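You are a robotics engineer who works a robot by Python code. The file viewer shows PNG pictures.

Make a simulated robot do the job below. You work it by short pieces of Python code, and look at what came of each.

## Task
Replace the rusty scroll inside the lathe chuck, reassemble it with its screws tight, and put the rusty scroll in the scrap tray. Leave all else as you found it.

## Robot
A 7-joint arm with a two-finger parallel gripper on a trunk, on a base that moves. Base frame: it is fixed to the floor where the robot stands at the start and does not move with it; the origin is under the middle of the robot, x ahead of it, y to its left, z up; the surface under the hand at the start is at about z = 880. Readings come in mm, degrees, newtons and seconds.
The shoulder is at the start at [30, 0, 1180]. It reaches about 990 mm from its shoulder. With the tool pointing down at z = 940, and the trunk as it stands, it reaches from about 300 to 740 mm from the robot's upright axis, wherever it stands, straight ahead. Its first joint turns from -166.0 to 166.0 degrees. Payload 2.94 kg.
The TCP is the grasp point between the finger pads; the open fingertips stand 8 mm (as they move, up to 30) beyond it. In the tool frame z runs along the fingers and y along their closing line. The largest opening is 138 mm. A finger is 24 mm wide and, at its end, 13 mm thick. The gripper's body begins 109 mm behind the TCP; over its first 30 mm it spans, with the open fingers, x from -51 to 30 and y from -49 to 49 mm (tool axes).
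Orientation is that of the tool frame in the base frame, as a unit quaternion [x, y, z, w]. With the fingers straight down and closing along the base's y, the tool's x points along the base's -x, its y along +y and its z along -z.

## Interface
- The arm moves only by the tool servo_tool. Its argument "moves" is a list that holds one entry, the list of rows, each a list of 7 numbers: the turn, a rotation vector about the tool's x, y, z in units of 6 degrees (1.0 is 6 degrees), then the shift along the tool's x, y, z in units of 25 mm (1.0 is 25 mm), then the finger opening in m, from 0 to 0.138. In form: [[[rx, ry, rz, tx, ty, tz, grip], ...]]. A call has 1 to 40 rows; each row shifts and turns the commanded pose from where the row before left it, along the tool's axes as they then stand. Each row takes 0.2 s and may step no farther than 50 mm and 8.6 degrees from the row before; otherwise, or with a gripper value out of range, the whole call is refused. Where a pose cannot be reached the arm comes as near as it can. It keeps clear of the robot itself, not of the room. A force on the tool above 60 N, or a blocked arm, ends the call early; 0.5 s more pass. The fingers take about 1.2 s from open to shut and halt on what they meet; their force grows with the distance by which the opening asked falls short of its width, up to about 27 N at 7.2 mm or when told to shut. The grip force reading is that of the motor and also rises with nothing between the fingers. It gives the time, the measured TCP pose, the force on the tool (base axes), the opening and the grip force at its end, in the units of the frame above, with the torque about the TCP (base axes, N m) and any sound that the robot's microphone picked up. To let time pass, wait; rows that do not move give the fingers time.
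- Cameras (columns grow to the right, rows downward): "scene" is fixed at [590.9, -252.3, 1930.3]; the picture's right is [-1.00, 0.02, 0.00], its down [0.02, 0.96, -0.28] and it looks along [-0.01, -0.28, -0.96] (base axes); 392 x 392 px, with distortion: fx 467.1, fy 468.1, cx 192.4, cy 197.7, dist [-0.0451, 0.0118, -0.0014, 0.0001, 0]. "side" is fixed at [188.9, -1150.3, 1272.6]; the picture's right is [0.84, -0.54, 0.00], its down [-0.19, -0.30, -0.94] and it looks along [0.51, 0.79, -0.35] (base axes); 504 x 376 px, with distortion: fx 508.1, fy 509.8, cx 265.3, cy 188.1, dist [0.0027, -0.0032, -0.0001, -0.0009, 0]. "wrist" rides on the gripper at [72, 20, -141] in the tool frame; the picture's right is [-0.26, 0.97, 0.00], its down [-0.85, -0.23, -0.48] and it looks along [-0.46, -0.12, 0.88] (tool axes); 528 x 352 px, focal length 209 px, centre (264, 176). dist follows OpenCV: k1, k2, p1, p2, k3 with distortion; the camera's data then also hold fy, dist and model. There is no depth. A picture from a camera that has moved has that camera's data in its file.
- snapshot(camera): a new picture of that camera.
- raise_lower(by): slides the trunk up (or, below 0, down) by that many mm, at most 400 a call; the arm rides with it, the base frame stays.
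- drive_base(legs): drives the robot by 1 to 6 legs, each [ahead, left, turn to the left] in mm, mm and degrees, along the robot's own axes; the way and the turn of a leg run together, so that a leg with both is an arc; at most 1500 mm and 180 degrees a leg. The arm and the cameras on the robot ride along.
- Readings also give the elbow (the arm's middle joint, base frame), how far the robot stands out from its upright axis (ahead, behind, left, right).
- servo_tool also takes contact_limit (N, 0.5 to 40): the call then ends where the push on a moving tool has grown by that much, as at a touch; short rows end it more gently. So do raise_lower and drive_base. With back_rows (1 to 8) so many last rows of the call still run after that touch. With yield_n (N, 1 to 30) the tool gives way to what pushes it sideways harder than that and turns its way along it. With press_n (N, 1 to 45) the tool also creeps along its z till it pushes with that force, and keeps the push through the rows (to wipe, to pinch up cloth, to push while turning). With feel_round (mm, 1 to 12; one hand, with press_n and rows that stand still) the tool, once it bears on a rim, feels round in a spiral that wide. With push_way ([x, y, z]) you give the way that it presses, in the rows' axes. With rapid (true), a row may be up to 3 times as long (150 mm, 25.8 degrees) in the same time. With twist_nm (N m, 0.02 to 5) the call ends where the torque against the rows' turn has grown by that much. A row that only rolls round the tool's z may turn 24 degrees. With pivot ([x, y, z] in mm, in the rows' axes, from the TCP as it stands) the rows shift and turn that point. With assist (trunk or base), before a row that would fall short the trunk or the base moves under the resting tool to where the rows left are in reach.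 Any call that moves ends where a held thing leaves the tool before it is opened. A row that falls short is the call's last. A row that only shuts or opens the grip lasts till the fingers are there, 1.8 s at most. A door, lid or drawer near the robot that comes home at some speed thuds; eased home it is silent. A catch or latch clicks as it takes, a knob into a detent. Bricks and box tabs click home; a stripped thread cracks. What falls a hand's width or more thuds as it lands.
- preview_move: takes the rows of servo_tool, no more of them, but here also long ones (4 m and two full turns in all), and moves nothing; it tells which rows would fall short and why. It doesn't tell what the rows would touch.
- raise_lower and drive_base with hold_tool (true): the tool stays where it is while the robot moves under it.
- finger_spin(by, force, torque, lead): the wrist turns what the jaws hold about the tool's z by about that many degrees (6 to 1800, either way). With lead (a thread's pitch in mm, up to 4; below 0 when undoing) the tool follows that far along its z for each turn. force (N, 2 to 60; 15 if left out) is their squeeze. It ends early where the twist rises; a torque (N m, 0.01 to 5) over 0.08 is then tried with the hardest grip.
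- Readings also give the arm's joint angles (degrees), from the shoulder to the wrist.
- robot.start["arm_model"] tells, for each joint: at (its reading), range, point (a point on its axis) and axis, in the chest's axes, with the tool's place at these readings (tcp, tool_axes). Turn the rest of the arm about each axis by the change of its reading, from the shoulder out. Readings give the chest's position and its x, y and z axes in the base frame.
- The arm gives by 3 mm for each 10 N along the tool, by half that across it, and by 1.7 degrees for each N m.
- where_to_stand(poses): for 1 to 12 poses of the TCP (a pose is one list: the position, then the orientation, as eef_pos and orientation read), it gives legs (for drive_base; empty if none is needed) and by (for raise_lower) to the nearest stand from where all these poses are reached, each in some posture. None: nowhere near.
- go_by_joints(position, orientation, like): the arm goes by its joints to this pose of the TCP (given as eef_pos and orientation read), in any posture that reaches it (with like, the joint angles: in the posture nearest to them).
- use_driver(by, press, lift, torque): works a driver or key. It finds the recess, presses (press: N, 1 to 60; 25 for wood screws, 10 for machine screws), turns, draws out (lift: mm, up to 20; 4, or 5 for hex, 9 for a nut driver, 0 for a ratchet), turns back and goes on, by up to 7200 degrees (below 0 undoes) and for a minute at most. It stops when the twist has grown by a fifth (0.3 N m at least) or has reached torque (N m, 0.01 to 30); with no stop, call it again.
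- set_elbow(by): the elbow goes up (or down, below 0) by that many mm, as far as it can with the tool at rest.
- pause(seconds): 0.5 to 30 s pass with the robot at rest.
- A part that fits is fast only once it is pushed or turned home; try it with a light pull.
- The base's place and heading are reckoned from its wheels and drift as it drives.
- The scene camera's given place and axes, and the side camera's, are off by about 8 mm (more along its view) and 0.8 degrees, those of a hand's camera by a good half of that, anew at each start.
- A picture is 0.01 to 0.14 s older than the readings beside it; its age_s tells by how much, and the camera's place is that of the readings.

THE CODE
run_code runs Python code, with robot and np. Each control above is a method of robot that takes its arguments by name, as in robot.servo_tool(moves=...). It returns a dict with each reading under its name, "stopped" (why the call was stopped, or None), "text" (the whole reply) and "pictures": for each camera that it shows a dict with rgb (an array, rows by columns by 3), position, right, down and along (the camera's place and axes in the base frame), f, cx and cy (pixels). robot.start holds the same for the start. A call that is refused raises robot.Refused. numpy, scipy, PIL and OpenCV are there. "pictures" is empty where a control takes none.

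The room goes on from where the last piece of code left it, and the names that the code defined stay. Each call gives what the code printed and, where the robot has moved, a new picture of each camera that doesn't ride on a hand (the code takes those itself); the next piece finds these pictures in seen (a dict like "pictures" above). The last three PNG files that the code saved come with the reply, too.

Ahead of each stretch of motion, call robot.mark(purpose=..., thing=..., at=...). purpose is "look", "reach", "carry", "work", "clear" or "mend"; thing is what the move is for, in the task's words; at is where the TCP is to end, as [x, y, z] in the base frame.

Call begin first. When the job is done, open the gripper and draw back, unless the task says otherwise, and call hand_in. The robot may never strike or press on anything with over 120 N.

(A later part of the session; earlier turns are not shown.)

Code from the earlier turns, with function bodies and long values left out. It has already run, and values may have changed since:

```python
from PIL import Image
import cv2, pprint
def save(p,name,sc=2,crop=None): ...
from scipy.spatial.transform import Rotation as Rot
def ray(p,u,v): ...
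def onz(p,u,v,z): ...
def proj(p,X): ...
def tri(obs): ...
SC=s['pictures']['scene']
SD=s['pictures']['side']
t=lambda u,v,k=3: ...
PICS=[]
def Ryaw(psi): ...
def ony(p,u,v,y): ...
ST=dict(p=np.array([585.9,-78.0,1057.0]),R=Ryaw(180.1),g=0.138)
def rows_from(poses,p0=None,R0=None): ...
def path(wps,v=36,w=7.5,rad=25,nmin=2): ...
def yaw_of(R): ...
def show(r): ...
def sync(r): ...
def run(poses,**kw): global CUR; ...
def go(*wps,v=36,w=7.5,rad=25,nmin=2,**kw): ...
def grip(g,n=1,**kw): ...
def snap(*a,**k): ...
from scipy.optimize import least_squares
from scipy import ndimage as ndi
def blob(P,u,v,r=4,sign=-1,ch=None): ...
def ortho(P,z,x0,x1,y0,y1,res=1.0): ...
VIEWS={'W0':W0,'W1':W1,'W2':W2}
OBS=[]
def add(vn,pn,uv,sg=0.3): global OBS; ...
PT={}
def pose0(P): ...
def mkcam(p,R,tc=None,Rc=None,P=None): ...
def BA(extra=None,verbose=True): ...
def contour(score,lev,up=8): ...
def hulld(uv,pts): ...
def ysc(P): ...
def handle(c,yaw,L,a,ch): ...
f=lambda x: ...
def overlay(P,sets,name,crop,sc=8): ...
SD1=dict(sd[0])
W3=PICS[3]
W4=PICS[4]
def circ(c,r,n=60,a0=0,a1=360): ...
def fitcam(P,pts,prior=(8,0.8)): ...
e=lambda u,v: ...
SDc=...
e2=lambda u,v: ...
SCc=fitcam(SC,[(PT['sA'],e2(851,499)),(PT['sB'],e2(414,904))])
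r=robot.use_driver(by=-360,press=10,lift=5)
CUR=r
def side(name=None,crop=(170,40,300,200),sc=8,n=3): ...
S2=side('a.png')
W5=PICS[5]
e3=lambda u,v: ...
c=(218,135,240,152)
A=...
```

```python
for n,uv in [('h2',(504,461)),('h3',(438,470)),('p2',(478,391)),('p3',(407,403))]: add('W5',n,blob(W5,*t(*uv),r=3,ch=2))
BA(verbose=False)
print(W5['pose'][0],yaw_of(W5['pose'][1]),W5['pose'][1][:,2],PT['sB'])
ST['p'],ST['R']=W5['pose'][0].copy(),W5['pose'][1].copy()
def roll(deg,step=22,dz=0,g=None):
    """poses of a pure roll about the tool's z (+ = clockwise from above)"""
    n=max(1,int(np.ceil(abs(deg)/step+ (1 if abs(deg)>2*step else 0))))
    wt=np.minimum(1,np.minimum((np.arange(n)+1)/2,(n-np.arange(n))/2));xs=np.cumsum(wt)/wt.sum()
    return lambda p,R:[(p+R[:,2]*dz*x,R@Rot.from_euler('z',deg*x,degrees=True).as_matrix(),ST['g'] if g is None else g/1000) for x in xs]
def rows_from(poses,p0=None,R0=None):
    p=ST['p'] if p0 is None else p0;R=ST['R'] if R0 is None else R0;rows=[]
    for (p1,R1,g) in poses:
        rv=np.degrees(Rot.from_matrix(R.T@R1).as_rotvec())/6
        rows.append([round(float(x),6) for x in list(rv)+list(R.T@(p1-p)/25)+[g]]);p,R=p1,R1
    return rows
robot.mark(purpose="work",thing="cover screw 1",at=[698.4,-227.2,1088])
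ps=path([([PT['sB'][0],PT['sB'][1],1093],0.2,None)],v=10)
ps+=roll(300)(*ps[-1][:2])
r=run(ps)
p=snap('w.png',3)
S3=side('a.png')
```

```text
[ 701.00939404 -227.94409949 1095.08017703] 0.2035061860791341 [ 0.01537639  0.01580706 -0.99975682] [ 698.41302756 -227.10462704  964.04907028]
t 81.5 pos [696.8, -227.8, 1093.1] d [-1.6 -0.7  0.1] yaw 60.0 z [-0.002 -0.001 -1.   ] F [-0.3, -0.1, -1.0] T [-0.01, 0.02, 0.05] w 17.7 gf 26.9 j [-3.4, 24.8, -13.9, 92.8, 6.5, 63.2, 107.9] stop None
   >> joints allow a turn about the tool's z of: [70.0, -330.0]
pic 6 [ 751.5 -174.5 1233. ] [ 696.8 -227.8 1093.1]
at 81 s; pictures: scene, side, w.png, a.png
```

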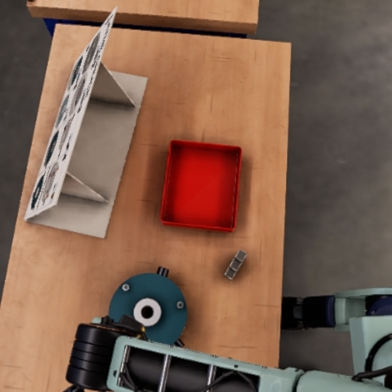

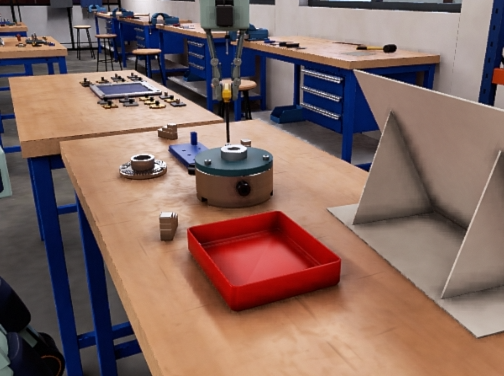

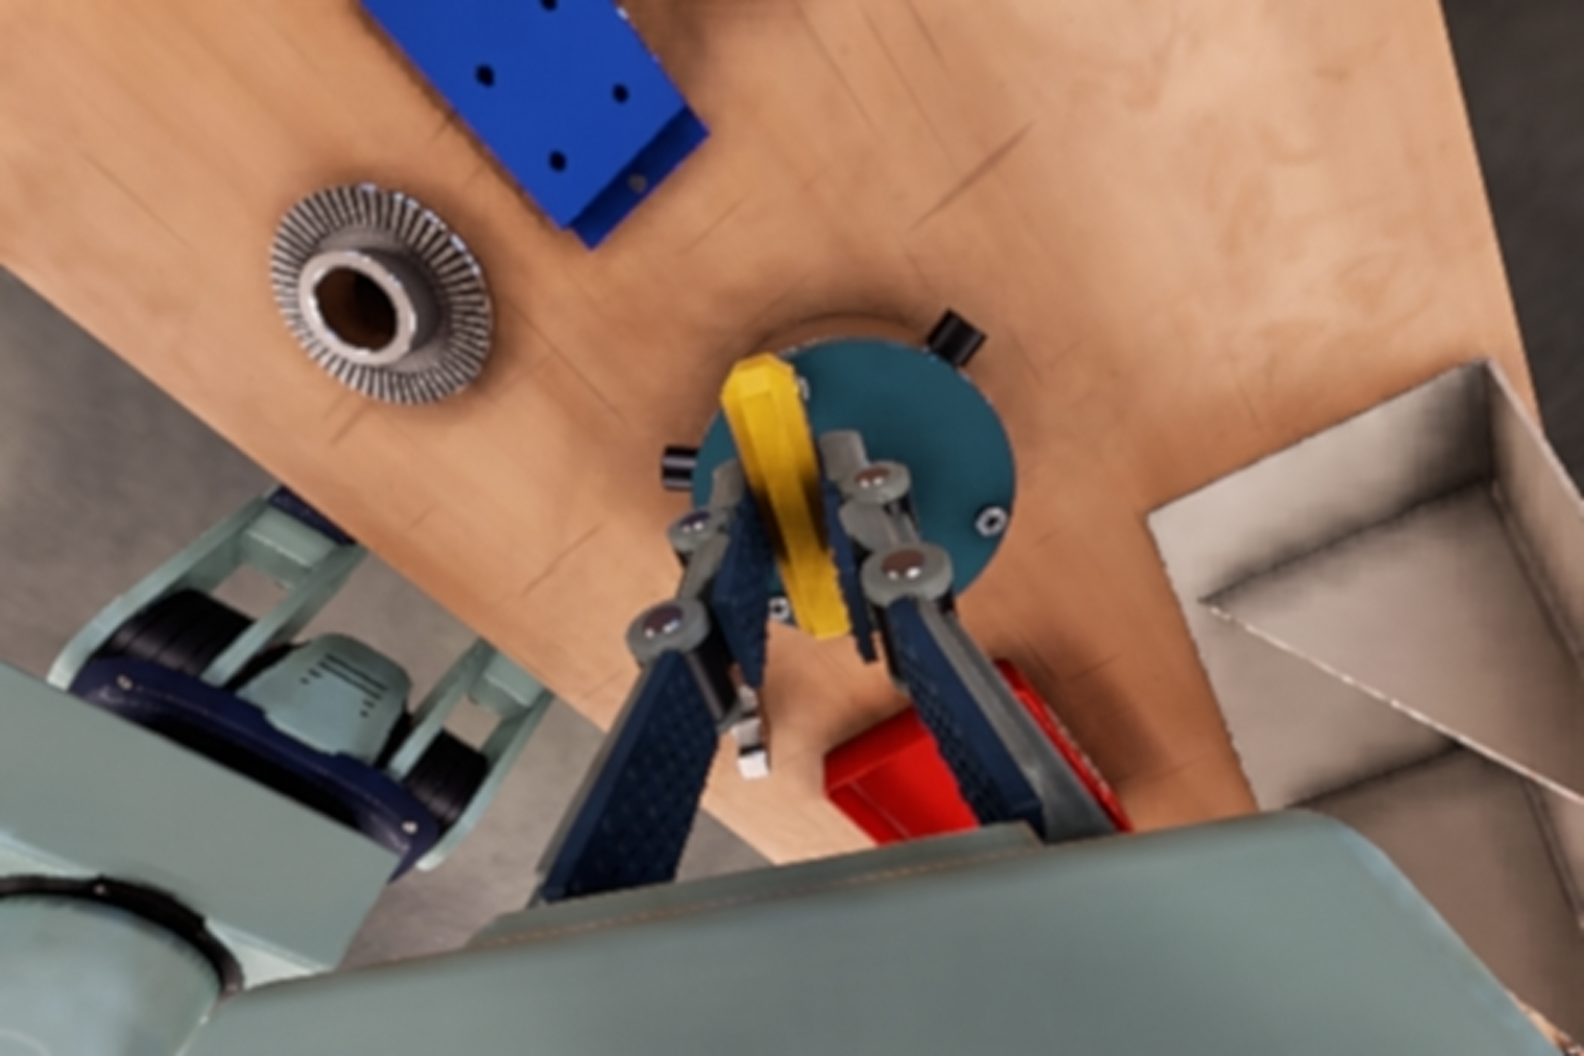

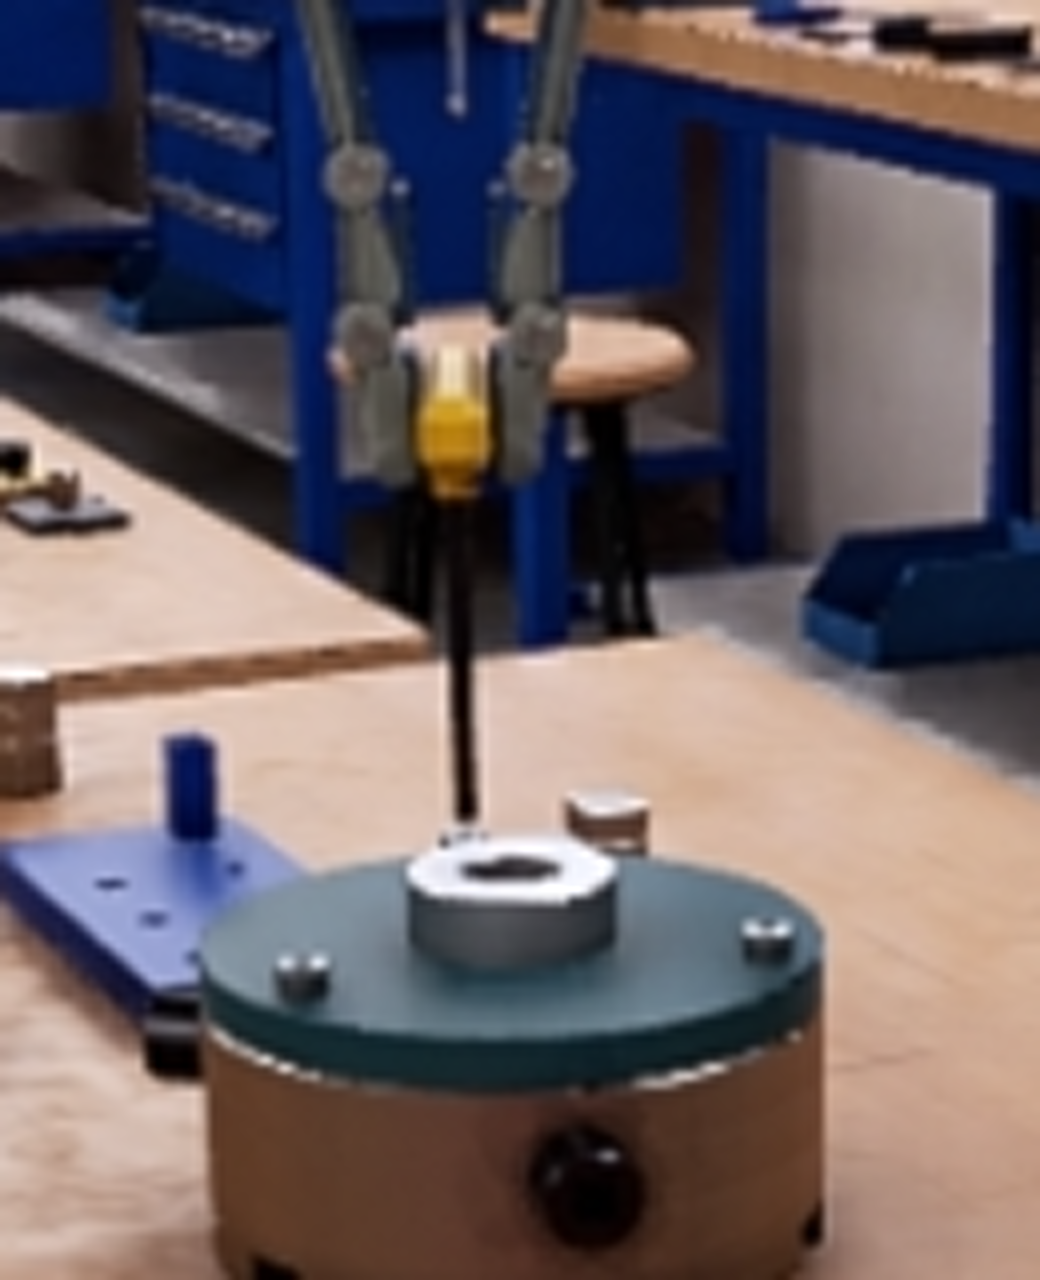

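```python
SPEC={n:(-1,2,3.6) for n in('h1','h2','h3')};SPEC.update({n:(-1,2,3.0) for n in('p1','p2','p3')});SPEC.update({n:(1,0,6.5) for n in('sA','sB','sC')});SPEC.update({n:(1,0,3.5) for n in('b1','b2')})
def auto(vn,P,names,sg=0.35):
    VIEWS[vn]=P;cam=mkcam(*pose0(P))
    for n in names:
        uv=proj(cam,PT[n])[0];sg_,ch,rr=SPEC[n];dz=(PT[n]-cam['position'])@cam['along']
        rp=int(np.ceil(rr*209.3/dz*1.15+1))
        try: b=blob(P,*uv,r=rp,sign=sg_,ch=ch)
        except Exception as ex: print(n,'fail');continue
        print(n,np.round(np.array(b)-uv,1),end='; ');add(vn,n,b,sg)
    print()
def rep(vn):
    p,R=VIEWS[vn]['pose'];print(vn,'pose',p.round(1),'yaw %.1f'%yaw_of(R),'z',R[:,2].round(4),'vs cmd',(p-VIEWS[vn]['cp']).round(1));return p,R
W6=PICS[6];auto('W6',W6,['h1','h2','p1','b1','sC']);BA()
p,R=rep('W6');print('tip',p+R[:,2]*123.5,PT['sB'])
def tipcol(P,v0,v1,u0=220,u1=236):
    g=(P['rgb'][v0:v1,u0:u1,0].astype(float)/255)**2.2;bg=np.median(g,axis=1,keepdims=True);wv=np.clip(1-g/bg,0,1);wv[wv<.12]=0
    return (wv*np.arange(u0,u1)).sum(1)/wv.sum(1)
print(tipcol(S3,125,141).round(2));print(tipcol(S2,125,140).round(2));print(tipcol(SD1,123,133).round(2))
for nm,vn,z in(('S3','W6',968),('S2','W5',972),('SD1','W4',989)):
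    p,R=VIEWS[vn]['pose'];print(nm,proj(SDc,p+R[:,2]*120).round(2))
print(proj(SDc,PT['sB']))
```

```text
h1 [ 0.3 -0.3]; h2 [ 0.3 -0.7]; p1 [ 0.4 -0.4]; b1 [0.  0.4]; sC [-2.8  0.5]; 
ext [ 2.67 -1.06 -2.33 -0.37  0.09  0.27] sd [0.72 0.35 1.32 0.1  0.13 0.1 ] cost 26.7 n 104
W0 [ 0.3  -1.63  0.13 -0.04 -0.01  0.  ] vs cmd [ 0.3 -2.1 -0. ]
W1 [-0.54  0.23 -0.38  0.01  0.05 -0.  ] vs cmd [-0.6  0.3 -0.8]
W2 [ 0.38 -0.24  0.03 -0.02 -0.03  0.02] vs cmd [ 0.5 -0.2  1.2]
W3 [-0.04 -0.07 -0.02 -0.01  0.   -0.01] vs cmd [ 0.1  0.1 -0.1]
W4 [ 0.5  -0.05  0.14  0.01 -0.07 -0.05] vs cmd [-0.  -0.  -0.2]
W5 [-0.58  0.39 -0.38  0.02  0.02 -0.08] vs cmd [ 0.9  0.6 -0.7]
W6 [ 0.22 -0.18  0.48  0.    0.01  0.17] vs cmd [-0.7 -0.4  0. ]
b1 [ 701.3 -116.2  881.3] [0.6 0.6 2.1]
b2 [721.   65.2 882.7] [0.6 0.7 1.7]
c1 [ 742.  -113.6  893.9] [1.2 1.1 2.1]
c2 [680.4  75.5 878.4] [0.8 0.8 2. ]
c3 [ 659.  -117.8  876.8] [0.7 0.7 1.9]
h1 [683.2 -85.8 894.2] [0.4 0.5 1.5]
h2 [687.9 -44.1 894.2] [0.5 0.5 1.5]
h3 [692.5  -2.4 894.2] [0.5 0.6 1.5]
p1 [724.9 -90.7 894.2] [0.5 0.5 1.5]
p2 [729.5 -48.8 894.2] [0.6 0.6 1.5]
p3 [734.2  -6.9 894.2] [0.6 0.6 1.5]
sA [ 610.3 -304.8  963.6] [0.7 0.8 1.5]
sB [ 698.5 -227.2  963.6] [0.6 0.7 1.5]
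sC [ 720.7 -341.7  963.6] [0.9 0.8 1.5]
fing [ 13.   14.3 -76.3  13.2  13.3 -36.5  11.7   0.2  28.2  28.9   8.2] [17.7, 50, 137.9]
big res [('W5', 'sC', array([-0.5,  2.1])), ('W6', 'sC', array([ 3.6, -0.2]))] [((137.9, 'tf', -1), array([-1.7,  0.1]))]
W6 pose [ 697.7 -227.5 1093. ] yaw 60.2 z [-6.e-04  6.e-04 -1.e+00] vs cmd [-0.7 -0.4  0. ]
tip [ 697.62602274 -227.4238772   969.53232496] [ 698.45959387 -227.24338794  963.56676555]
[227.3  227.28 227.28 227.29 227.3  227.35 227.41 227.42 227.46 227.5
 227.56 227.58 227.61 227.67 227.72 227.72]
[228.48 228.48 228.55 228.59 228.61 228.61 228.62 228.64 228.67 228.68
 228.69 228.71 228.73 228.78 228.78]
[227.55 227.6  227.6  227.6  227.64 227.7  227.73 227.74 227.79 227.78]
S3 [[227.09 140.36]]
S2 [[228.73 139.09]]
SD1 [[227.32 131.84]]
[[227.4573258  144.52525517]]
at 81 s; pictures: none, as the robot has not moved
```

```python
OBS=[o for o in OBS if not(o[0]=='W6' and o[1]=='sC')];BA(verbose=False)
p0=ST['p'].copy();tgt=p0+[0.4,0.8,0]
ps=[(np.r_[tgt[:2],z],ST['R'],0.0) for z in np.arange(1091.5,1079,-1.0)]
r=run(ps,contact_limit=5)
S4=side('a.png',(205,110,255,160),16)
p=snap()
```

```text
t 83.8 pos [696.4, -225.9, 1087.0] d [-2.4  0.4  7.5] yaw 60.3 z [-0.002 -0.001 -1.   ] F [-0.5, 0.5, 0.2] T [-0.01, 0.04, 0.01] w 17.7 gf 27.2 j [-3.5, 25.1, -13.8, 93.2, 6.5, 62.6, 107.7] stop stopped in row 9: the force on the tool changed by as much as was asked; the commanded pose now lies on the row's line, as far along as the tool got
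   >> joints allow a turn about the tool's z of: [100.0, -330.0]
   >> stopped in row 9: the force on the tool changed by as much as was asked; the commanded pose now lies on the row's line, as far along as the tool got
pic 7 [ 750.4 -173.6 1229.7] [ 696.4 -225.9 1087. ]
at 84 s; pictures: scene, side, a.png
```

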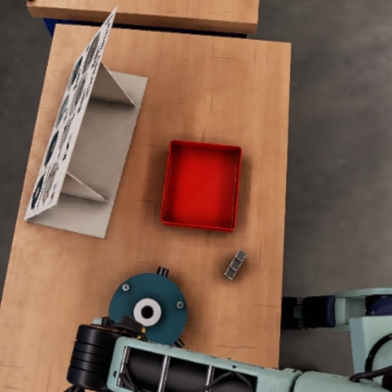

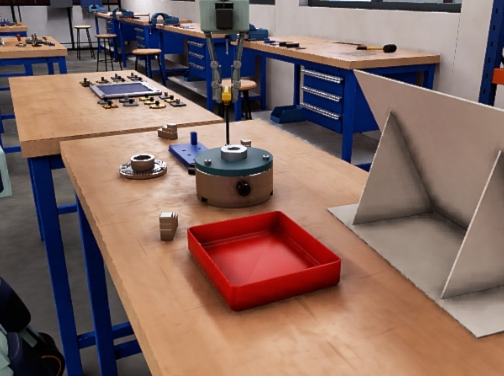

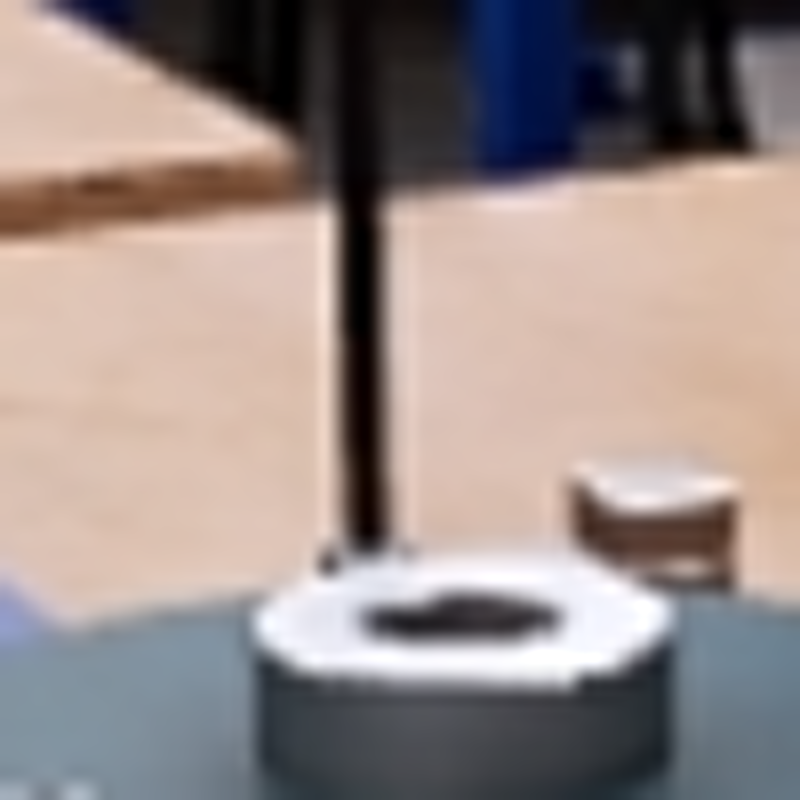

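```python
def turn(deg,step,n0=0,**kw):
    global CUR
    n=int(np.ceil(abs(deg)/step));rows=[[0,0,0,0,0,0,ST['g']]]*n0+[[0,0,deg/n/6,0,0,0,ST['g']]]*n
    r=robot.servo_tool(moves=[rows],**kw);CUR=r;show(r);sync(r);return r
r=turn(-72,3,n0=2,press_n=8,twist_nm=0.25)
S5=side('a.png',(205,110,255,160),16)
```

```text
t 89.7 pos [697.1, -225.8, 1083.8] d [ 0.7  0.1 -3.2] yaw 131.8 z [ 0.004 -0.002 -1.   ] F [-0.5, 0.2, 7.8] T [0.0, 0.16, 0.01] w 17.7 gf 26.7 j [6.4, 24.6, -0.6, 94.0, 0.1, 61.2, 41.2] stop None
   >> joints allow a turn about the tool's z of: [180.0, -260.0]
at 90 s; pictures: scene, side, a.png
```

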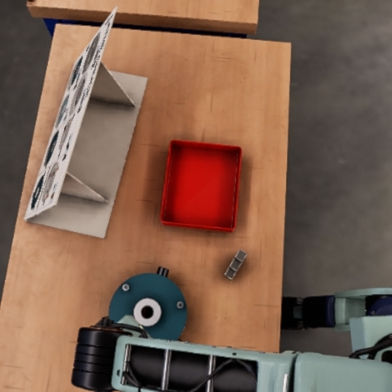

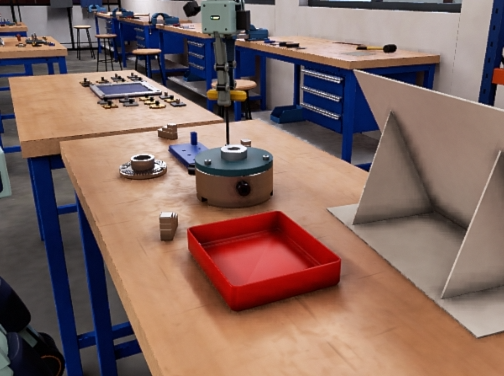

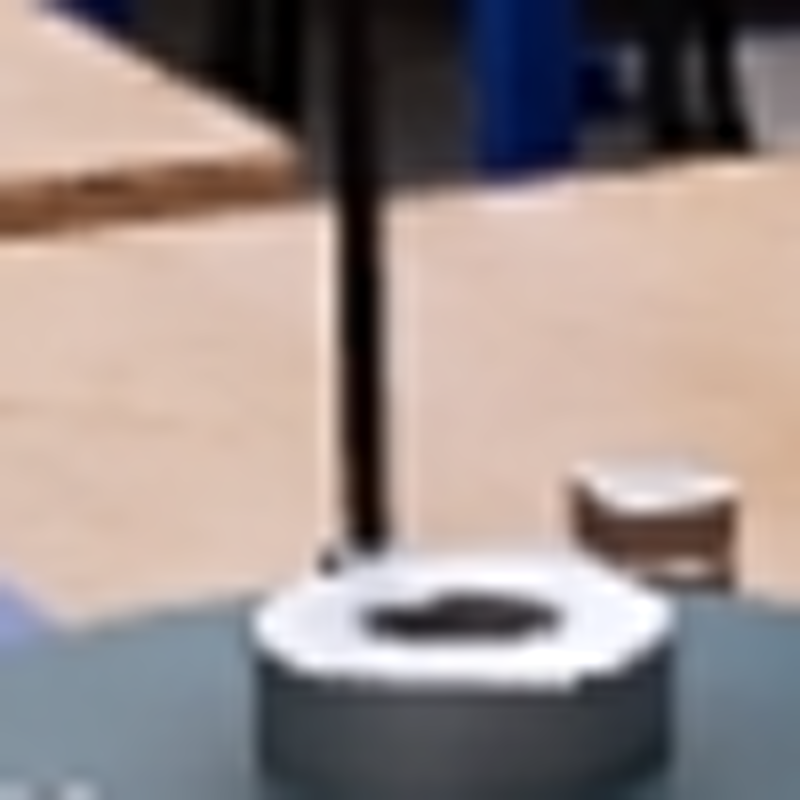

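```python
W8=snap()
c=(220,105,310,225)
A=[cv2.resize(np.ascontiguousarray(P['rgb'][c[1]:c[3],c[0]:c[2]]),None,fx=6,fy=6,interpolation=cv2.INTER_CUBIC) for P in(W3,PICS[7],W8)]
Image.fromarray(np.hstack(A)).save('b.png')
c=(218,135,240,152)
A=[cv2.resize(np.ascontiguousarray(P['rgb'][c[1]:c[3],c[0]:c[2]]),None,fx=24,fy=24,interpolation=cv2.INTER_NEAREST) for P in(S3,S4,S5)]
Image.fromarray(np.hstack(A)).save('a.png')
for P in (S3,S4,S5):print(np.round(P['rgb'][142:147,223:232].mean(2)))
def hfit(P):
    sc=ysc(P);m=np.zeros_like(sc,bool);m[114:135,236:272]=1
    return sc[116:124,252:256].round()
for P in (W3,W4,W5,W6,PICS[7],W8): print(hfit(P).mean(1).round(), ysc(P)[207:216,272:278].mean(1).round())
```

```text
pic 8 [ 663.9 -158.6 1224.1] [ 697.1 -225.8 1083.8]
[[199. 199. 201. 182.  92.  76. 135. 203. 199.]
 [202. 202. 204. 210. 191. 167. 193. 201. 199.]
 [201. 200. 157. 191. 160. 150. 194. 169. 199.]
 [202. 199. 105. 181. 206. 220. 237. 225. 240.]
 [218. 243. 236. 242. 241. 242. 244. 246. 249.]]
[[198. 199. 204. 117.  21.  26. 129. 199. 192.]
 [201. 202. 201. 133.  33.  33. 130. 191. 193.]
 [200. 200. 137. 147.  95. 101. 166. 161. 194.]
 [202. 200. 100. 173. 200. 209. 227. 220. 235.]
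 [217. 242. 233. 236. 234. 230. 230. 239. 244.]]
[[200. 200. 203. 132.  27.  27. 131. 198. 192.]
 [201. 203. 203. 136.  36.  33. 132. 197. 193.]
 [200. 200. 139. 155. 106. 100. 178. 200. 203.]
 [202. 200.  99. 165. 196. 203. 226. 234. 236.]
 [217. 241. 232. 231. 227. 223. 226. 239. 245.]]
[-47.  -6.  47.  97. 130. 150. 162. 168.] [ 150.  150.  148.  134.   98.   36.  -35.  -89. -116.]
[ 17.  34.  67. 103. 126. 139. 146. 150.] [141. 142. 144. 143. 135. 115.  91.  75.  68.]
[ 61.  78. 103. 129. 148. 160. 167. 170.] [144. 144. 143. 136. 121. 100.  80.  68.  65.]
[ 46.  64.  91. 117. 136. 148. 154. 156.] [151. 151. 150. 144. 132. 110.  88.  75.  70.]
[ 46.  66.  93. 120. 138. 148. 153. 155.] [151. 151. 149. 142. 125. 100.  79.  70.  69.]
[-14.  18.  63. 106. 137. 154. 162. 165.] [134. 134. 134. 132. 123. 105.  87.  75.  71.]
at 90 s; pictures: b.png, a.png
```

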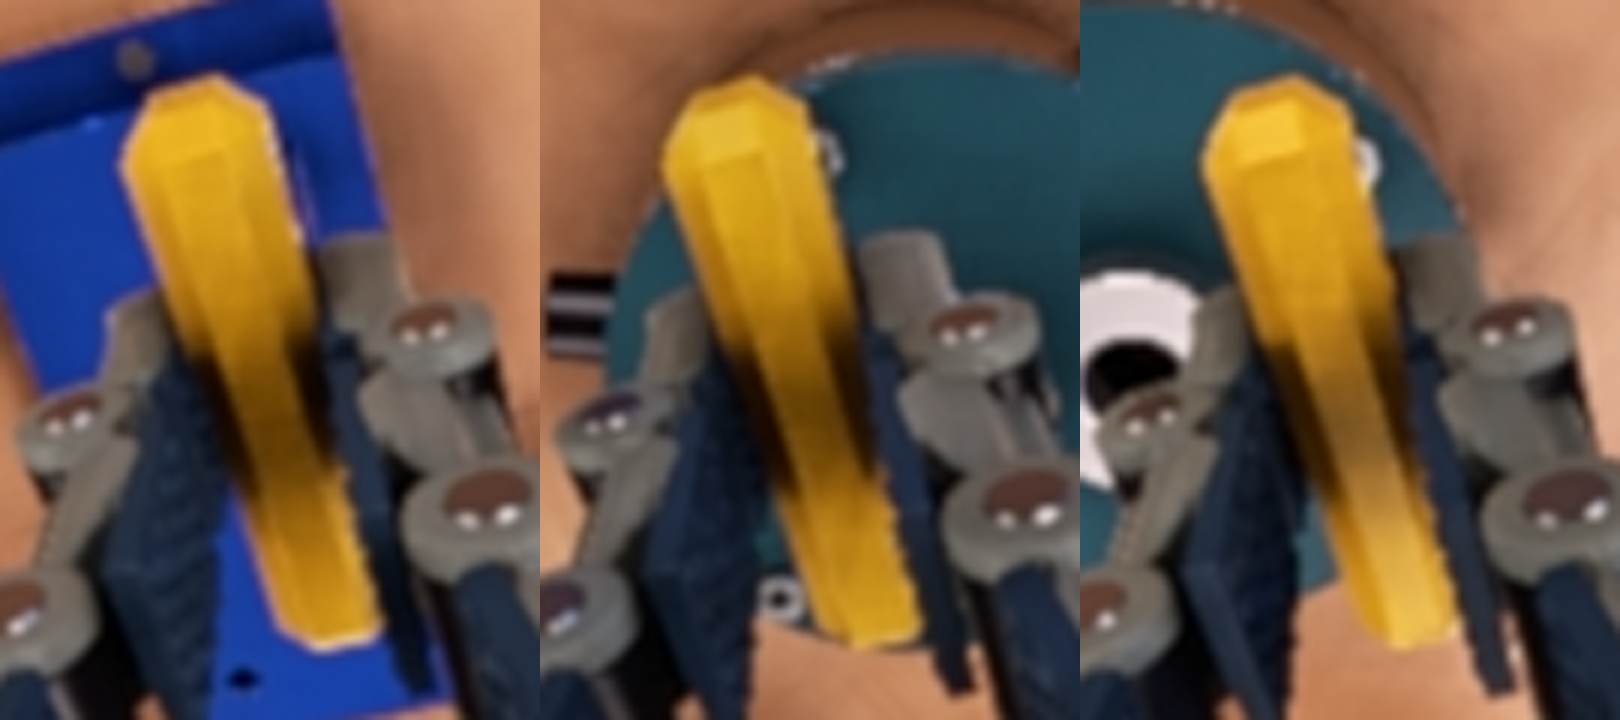

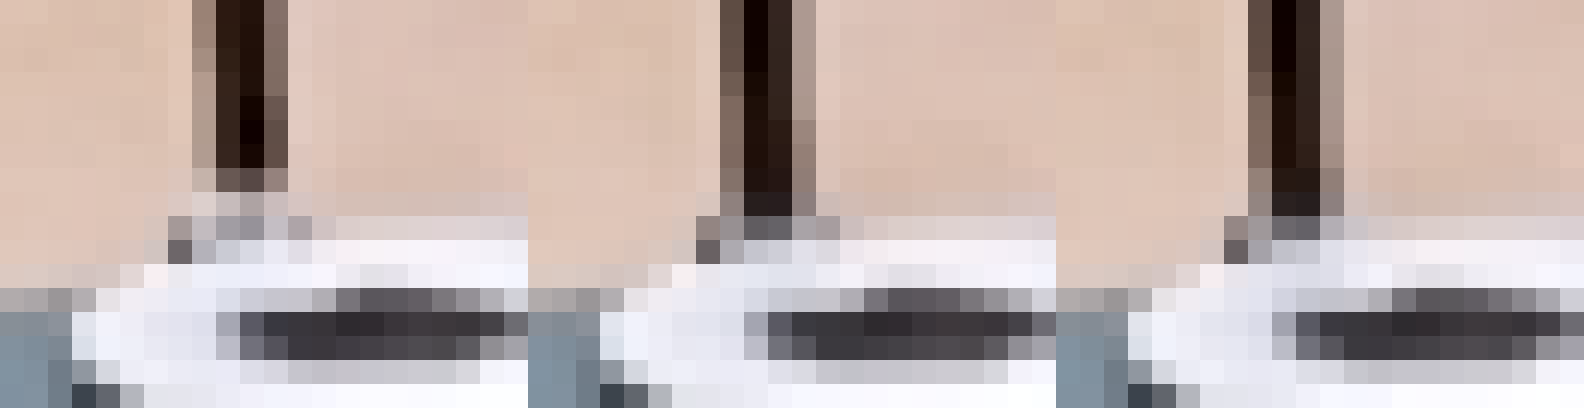

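```python
r=turn(-180,9,press_n=7,twist_nm=0.4)
S6=side('a.png',(205,110,255,160),16)
print(np.round(S6['rgb'][142:147,223:232].mean(2)))
W9=snap('w.png',6,crop=(170,80,380,260))
```

```text
t 94.2 pos [697.2, -227.1, 1085.5] d [ 0.1 -1.3  1.7] yaw 312.1 z [ 0.002 -0.001 -1.   ] F [-1.2, 0.3, 6.7] T [-0.03, 0.17, -0.01] w 17.7 gf 27.2 j [32.2, 28.3, 34.1, 93.5, -17.3, 63.5, -125.5] stop None
   >> joints allow a turn about the tool's z of: [360.0, -80.0]
[[200. 200. 205. 135.  28.  28. 134. 200. 193.]
 [201. 206. 209. 134.  29.  32. 137. 199. 196.]
 [201. 200. 121. 113.  69.  87. 146. 127. 194.]
 [202. 201.  96. 155. 178. 205. 226. 212. 239.]
 [217. 240. 235. 237. 228. 230. 238. 243. 248.]]
pic 9 [ 732.6 -293.5 1225.5] [ 697.2 -227.1 1085.5]
at 94 s; pictures: scene, side, a.png, w.png
```

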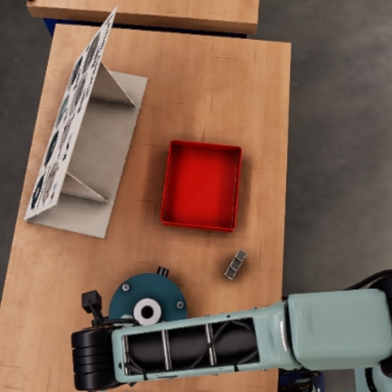

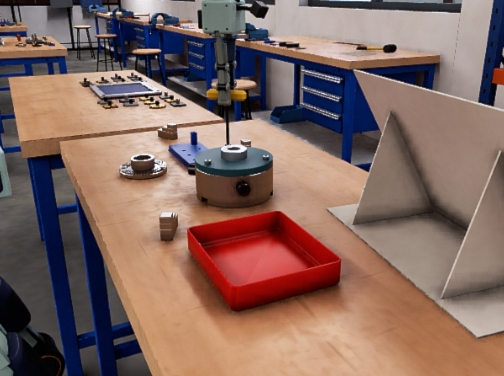

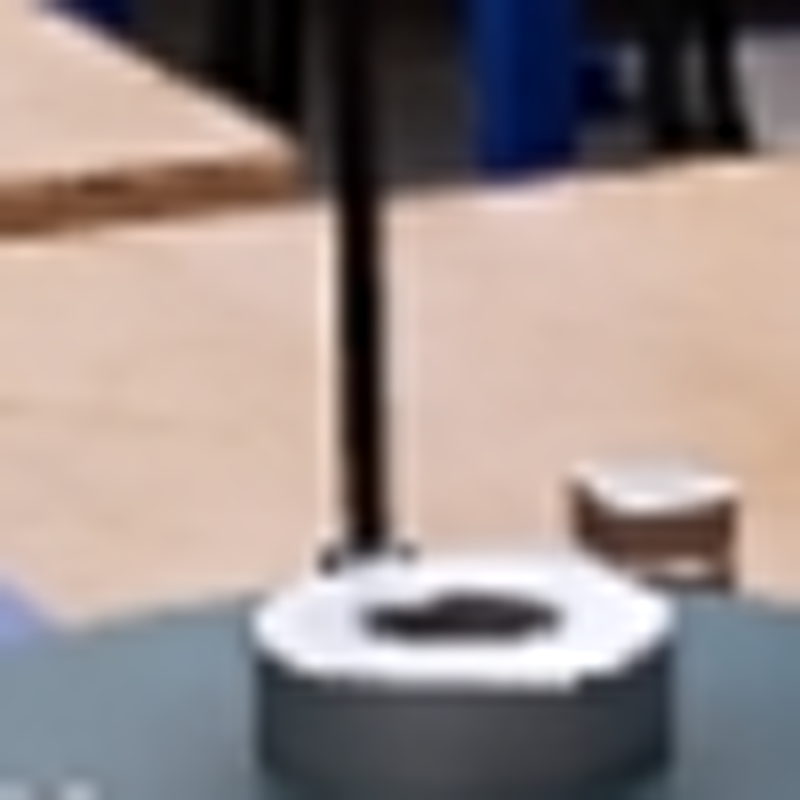

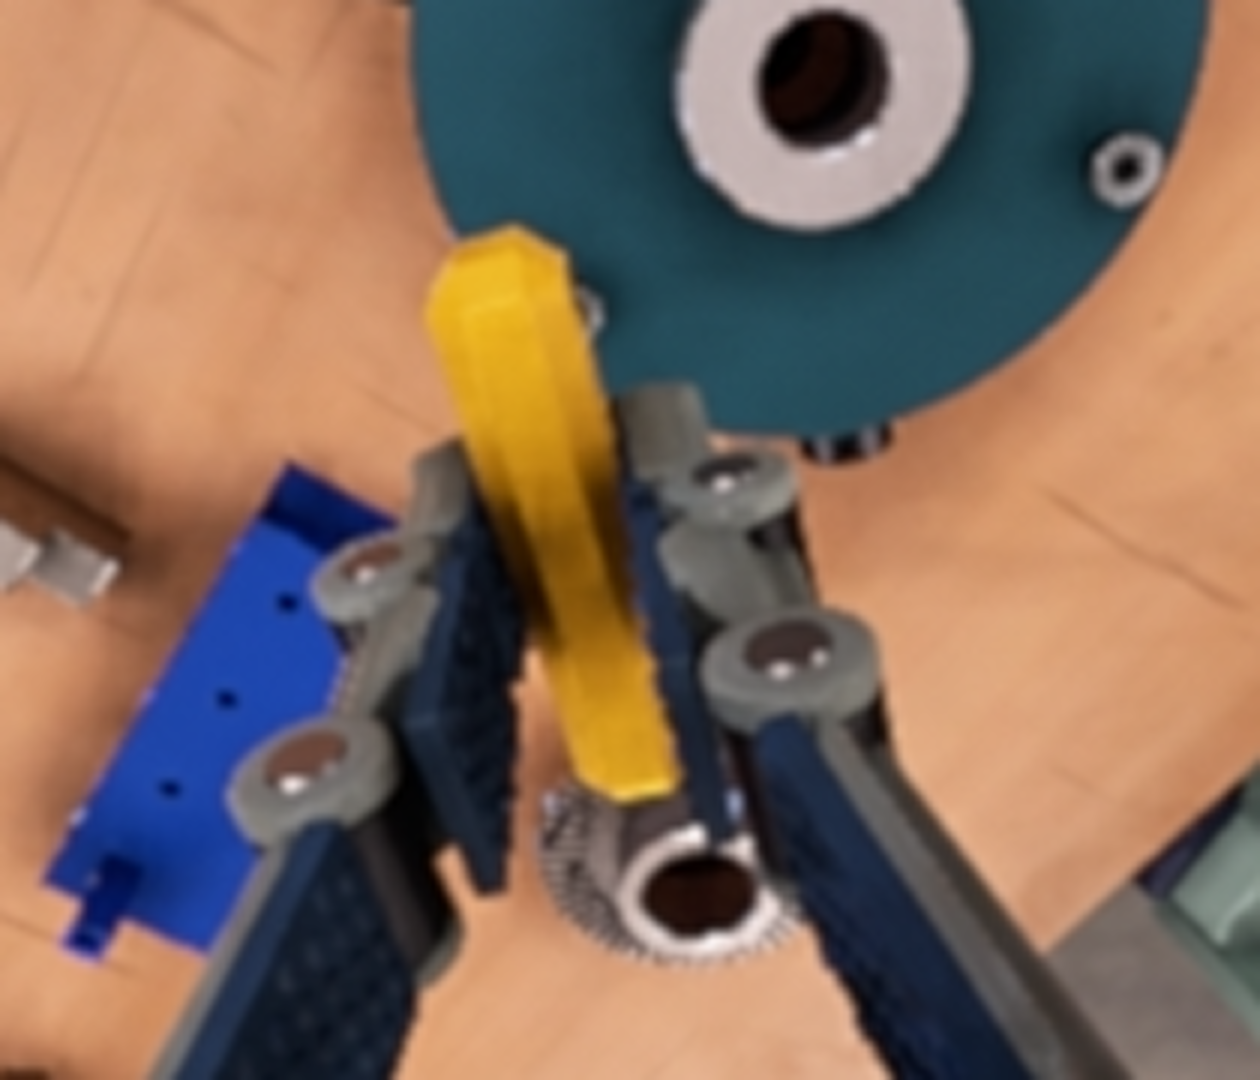

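```python
def edgepts(cam,c,r,sign,ch=0,span=2.5,a0=0,a1=360,n=48,minc=25,img=None):
    """sub-pixel edge points near a level circle; sign=+1: brighter inside"""
    g=(cam['rgb'][:,:,ch] if img is None else img).astype(np.float32);out=[]
    for a in np.radians(np.linspace(a0,a1,n,endpoint=(a1-a0)<360)):
        rr=r+np.linspace(-span,span,41)
        uv=proj(cam,np.c_[c[0]+rr*np.cos(a),c[1]+rr*np.sin(a),np.full(41,c[2])])
        if uv.min()<1 or uv[:,0].max()>g.shape[1]-2 or uv[:,1].max()>g.shape[0]-2: continue
        pr=ndi.map_coordinates(g,[uv[:,1],uv[:,0]],order=3,prefilter=False)
        d=-sign*np.gradient(pr);i=int(np.argmax(d))
        if i<3 or i>37 or sign*(pr[:i].mean()-pr[i:].mean())<minc*.5: continue
        wv=np.clip(d-0.6*d[i],0,None)*(abs(np.arange(41)-i)<10);out.append((wv[:,None]*uv).sum(0)/wv.sum())
    return np.array(out)
def fitcirc(cam,c,r,sign,fixr=False,it=3,**k):
    c=np.array(c,float)
    for _ in range(it):
        E=edgepts(cam,c,r,sign,**k);X=np.array([onz(cam,u,v,c[2])[:2] for u,v in E])
        so=least_squares(lambda x:np.r_[np.hypot(*(X-x[:2]).T)-x[2],(x[2]-r)*(100 if fixr else 0)],[c[0],c[1],r],loss='cauchy',f_scale=.25)
        c[:2]=so.x[:2];r=so.x[2]
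    return c,r,np.median(abs(so.fun)),len(E)
W7=PICS[7]
for vn,P,names in(('W8',W8,['h1','p1']),('W9',W9,['p1','p2','p3'])): auto(vn,P,names)
for P in (W8,W9):P['cam']=mkcam(*pose0(P),P=P)
save(W8,'w.png',3)
for vn,n in(('W1','sA'),('W1','sB'),('W2','sB'),('W5','sA'),('W5','sC'),('W6','sC'),('W9','sA'),('W9','sC'),('W8','sC'),('W8','sA')):
    cam=VIEWS[vn]['cam']
    try:
        c,rr,e_,k=fitcirc(cam,PT[n],6.3,1,span=2.8);print(vn,n,c.round(1),round(rr,2),round(e_,2),k)
    except Exception as ex:print(vn,n,'-')
for vn in('W5','W9','W8'):
    cam=VIEWS[vn]['cam']
    try:
        print(vn,'hub',fitcirc(cam,[677.5,-291.5,974.3],28,1,span=4),'bore',fitcirc(cam,[677.5,-291.5,974.3],12.5,-1,span=3))
    except Exception as ex:print(vn,ex)
```

```text
h1 [-1.3 -1.1]; p1 [-0.8 -1.8]; 
p1 [-0.3  0.3]; p2 [-0.3  0.1]; p3 [-0.5  0.1]; 
W1 sA [ 610.4 -304.4  964.1] 6.83 0.26 48
W1 sB [ 698.5 -227.6  964.1] 6.98 0.26 48
W2 sB [ 697.7 -227.5  964.1] 7.77 0.33 48
W5 sA [ 610.1 -304.8  964.1] 6.95 0.1 37
W5 sC [ 721.3 -342.2  964.1] 7.11 0.12 48
W6 sC [ 718.7 -342.1  964.1] 7.32 0.2 40
W9 sA [ 609.9 -304.2  964.1] 6.92 0.15 41
W9 sC [ 721.3 -341.8  964.1] 6.92 0.08 48
W8 sC -
W8 sA [ 610.9 -304.8  964.1] 7.02 0.11 46
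W5 hub (array([ 676.58932018, -291.22654594,  974.3       ]), np.float64(27.486623975223473), np.float64(0.13561570059902905), 48) bore (array([ 676.63983047, -291.2546965 ,  974.3       ]), np.float64(12.28659910453135), np.float64(0.10195029685486823), 48)
W9 hub (array([ 676.61963088, -290.91118214,  974.3       ]), np.float64(27.42939785621915), np.float64(0.14840280326355781), 48) bore (array([ 676.58726323, -290.94201555,  974.3       ]), np.float64(12.401261960575022), np.float64(0.08997826507268059), 48)
W8 hub (array([ 677.02486476, -290.65433853,  974.3       ]), np.float64(27.62991470560433), np.float64(0.1715549532118974), 33) bore (array([ 676.49129155, -290.68033771,  974.3       ]), np.float64(11.955832852684635), np.float64(0.1450633702522559), 33)
at 94 s; pictures: w.png
```

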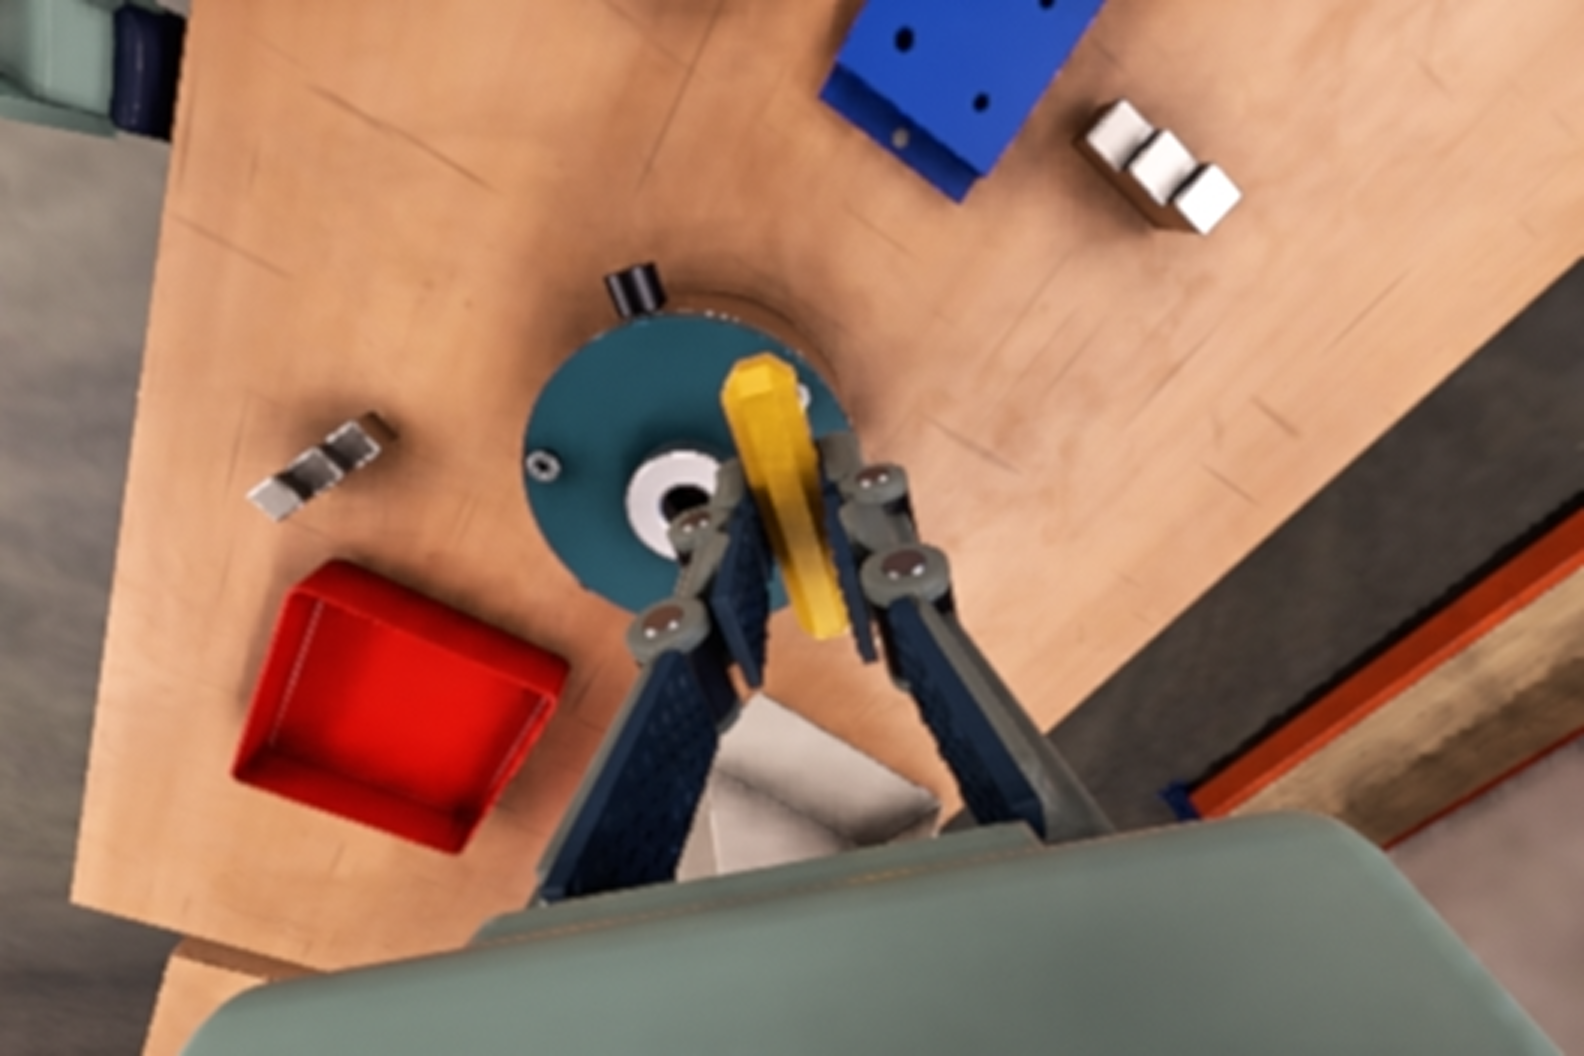

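```python
for vn,n in(('W1','sA'),('W1','sB'),('W2','sB'),('W5','sA'),('W5','sC'),('W6','sC'),('W9','sA'),('W9','sC'),('W8','sA')):
    cam=VIEWS[vn]['cam'];c,rr,e_,k=fitcirc(cam,PT[n],6.6,1,span=2.8);add(vn,n,proj(cam,c)[0],.3 if e_<.18 else .5)
PT['hub']=np.array([676.6,-291.1,974.3])
for vn in('W5','W9','W8'):
    cam=VIEWS[vn]['cam'];c=fitcirc(cam,PT['hub'],27.5,1,span=4,fixr=(vn=='W8'))[0];add(vn,'hub',proj(cam,c)[0],.25 if vn!='W8' else .5)
add('W8','b1',blob(W8,*t(900,138),r=4,sign=1,ch=0),.5);add('W8','c3',t(821,97),.6)
def ex1(X):
    c=X['hub'][:2];S=[X[n][:2]-c for n in('sA','sC','sB')];R=Rot.from_euler('z',120,degrees=True).as_matrix()[:2,:2]
    H=[X[n][:2] for n in('h1','h2','h3','p1','p2','p3')]
    return np.r_[(R@S[0]-S[1])/.15,(R@S[1]-S[2])/.15,(H[0]+H[2]-2*H[1])/.1,(H[3]+H[5]-2*H[4])/.1,(H[2]-H[0]-H[5]+H[3])/.1]
BA(ex1)
overlay(W6,[proj(W6['cam'],circ(PT[n],6.8,14)) for n in('sA','sB','sC')]+[proj(W6['cam'],circ([*PT['hub'][:2],956],80))],'a.png',(215,100,345,215),9)
```

```text
ext [ 3.03 -0.96 -2.46 -0.33  0.01  0.28] sd [0.63 0.3  1.26 0.08 0.11 0.09] cost 31.7 n 137
W0 [ 0.26 -1.64  0.08 -0.04 -0.    0.04] vs cmd [ 0.3 -2.1 -0.1]
W1 [-0.5   0.32 -0.2   0.    0.06  0.04] vs cmd [-0.5  0.4 -0.6]
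W2 [ 0.39 -0.22  0.04 -0.02 -0.02  0.03] vs cmd [ 0.5 -0.2  1.2]
W3 [-0.11 -0.13  0.04 -0.01  0.01 -0.01] vs cmd [ 0.1  0.1 -0. ]
W4 [ 0.41  0.11  0.22  0.04 -0.07 -0.05] vs cmd [-0.1  0.2 -0.1]
W5 [-0.29  0.26 -0.12  0.03  0.03 -0.01] vs cmd [ 1.2  0.5 -0.5]
W6 [0.06 0.13 0.06 0.03 0.03 0.18] vs cmd [-0.9 -0.1 -0.4]
W8 [ 0.18 -0.27  0.22 -0.03 -0.06 -0.36] vs cmd [ 0.5 -0.3  0. ]
W9 [-0.17 -0.14 -0.37 -0.02  0.02  0.05] vs cmd [ 1.   0.  -0.9]
b1 [ 701.  -116.1  881.9] [0.5 0.5 2. ]
b2 [720.9  65.2 883.3] [0.6 0.7 1.6]
c1 [ 741.9 -113.5  894.7] [1.1 1.  2.1]
c2 [680.4  75.5 878.9] [0.8 0.8 2. ]
c3 [ 659.3 -117.7  877.4] [0.6 0.6 1.8]
h1 [683.  -85.8 894.8] [0.3 0.4 1.4]
h2 [687.7 -44.  894.9] [0.4 0.4 1.4]
h3 [692.5  -2.3 894.8] [0.4 0.5 1.4]
hub [ 676.5 -291.   974.5] [0.4 0.4 1.5]
p1 [724.8 -90.5 894.8] [0.4 0.4 1.4]
p2 [729.5 -48.7 894.8] [0.4 0.4 1.4]
p3 [734.3  -6.9 894.9] [0.5 0.5 1.4]
sA [ 610.3 -304.3  964.5] [0.5 0.5 1.4]
sB [ 698.2 -227.   964.5] [0.4 0.4 1.4]
sC [ 721.1 -341.8  964.5] [0.5 0.6 1.4]
fing [ 13.3  14.3 -76.5  13.4  13.3 -36.7  11.8   0.3  28.3  28.9   8.3] [17.7, 50, 137.9]
big res [('W6', 'sC', array([ 2.1, -1.5]))] [((137.9, 'tf', -1), array([-1.5,  0.1]))]
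at 94 s; pictures: a.png
```

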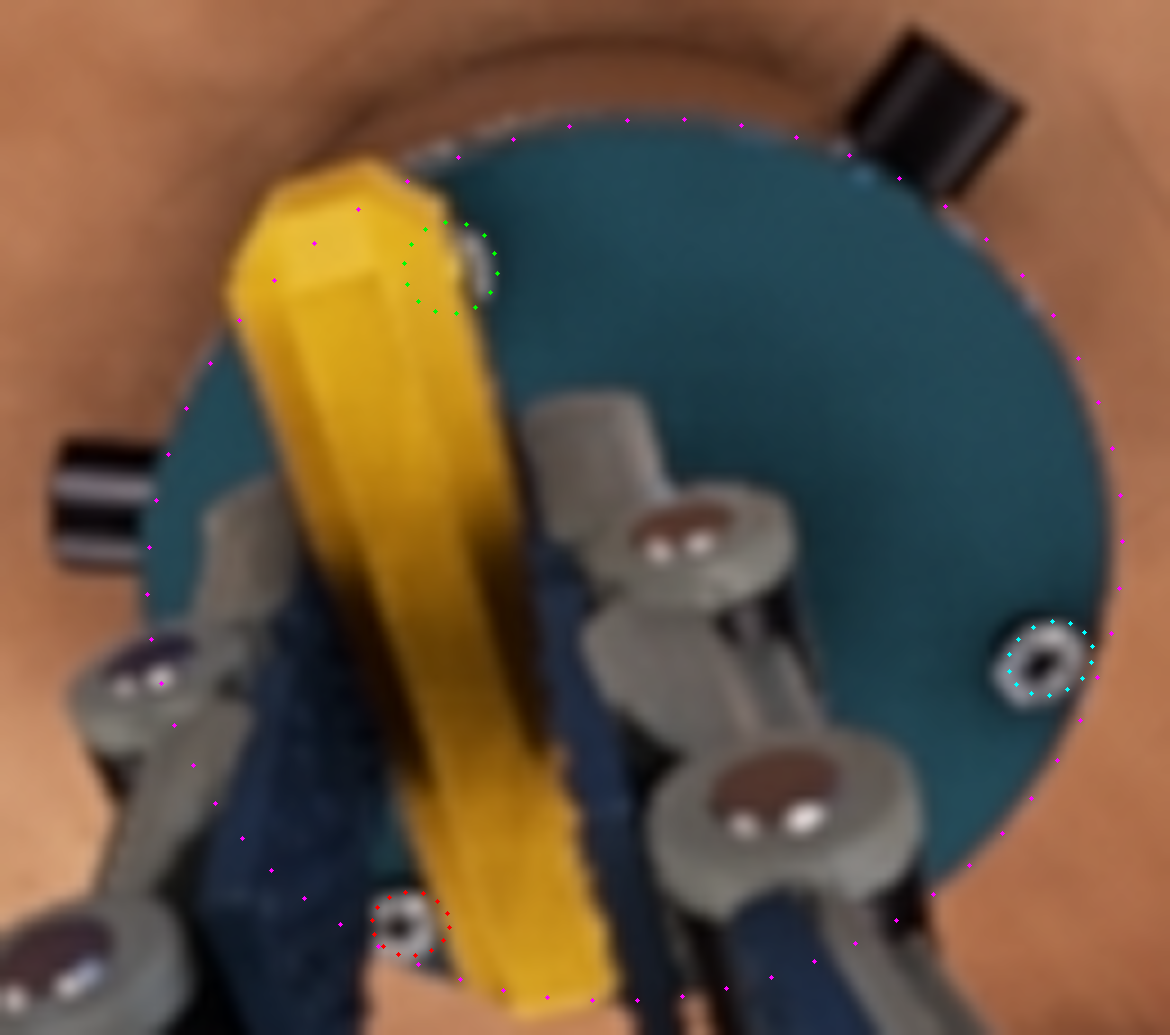

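```python
ST['p'],ST['R']=W9['pose'][0].copy(),W9['pose'][1].copy()
B=PT['sB'];C=PT['sC']+[-.3,.2,0]
robot.mark(purpose="carry",thing="hex key to cover screw 2",at=[720.8,-341.6,1091])
ps=path([([*ST['p'][:2],1099],None,None)],v=8)
keep=dict(ST);ST['p'],ST['R']=ps[-1][0],ps[-1][1]
ps+=path([([702,-245,1110],250,None),([710,-285,1112],170,None),([*C[:2],1108],80,None),([*C[:2],1092],50,None)],v=20,w=20,rad=10)
ST.update(keep)
r=run(ps,rapid=True)
Wc=snap('w.png',6,crop=(170,80,380,260));S7=side('a.png',(240,115,290,175),14)
```

```text
t 98.3 pos [723.7, -340.7, 1088.6] d [ 2.9  0.9 -3.4] yaw 49.8 z [-0.005 -0.004 -1.   ] F [0.0, 0.3, 0.8] T [0.01, -0.02, -0.02] w 17.7 gf 26.7 j [4.4, 33.6, -21.1, 80.8, 12.2, 68.1, 103.5] stop None
   >> joints allow a turn about the tool's z of: [90.0, -320.0]
pic 10 [ 786.1 -298.6 1229.5] [ 723.7 -340.7 1088.6]
at 98 s; pictures: scene, side, w.png, a.png
```

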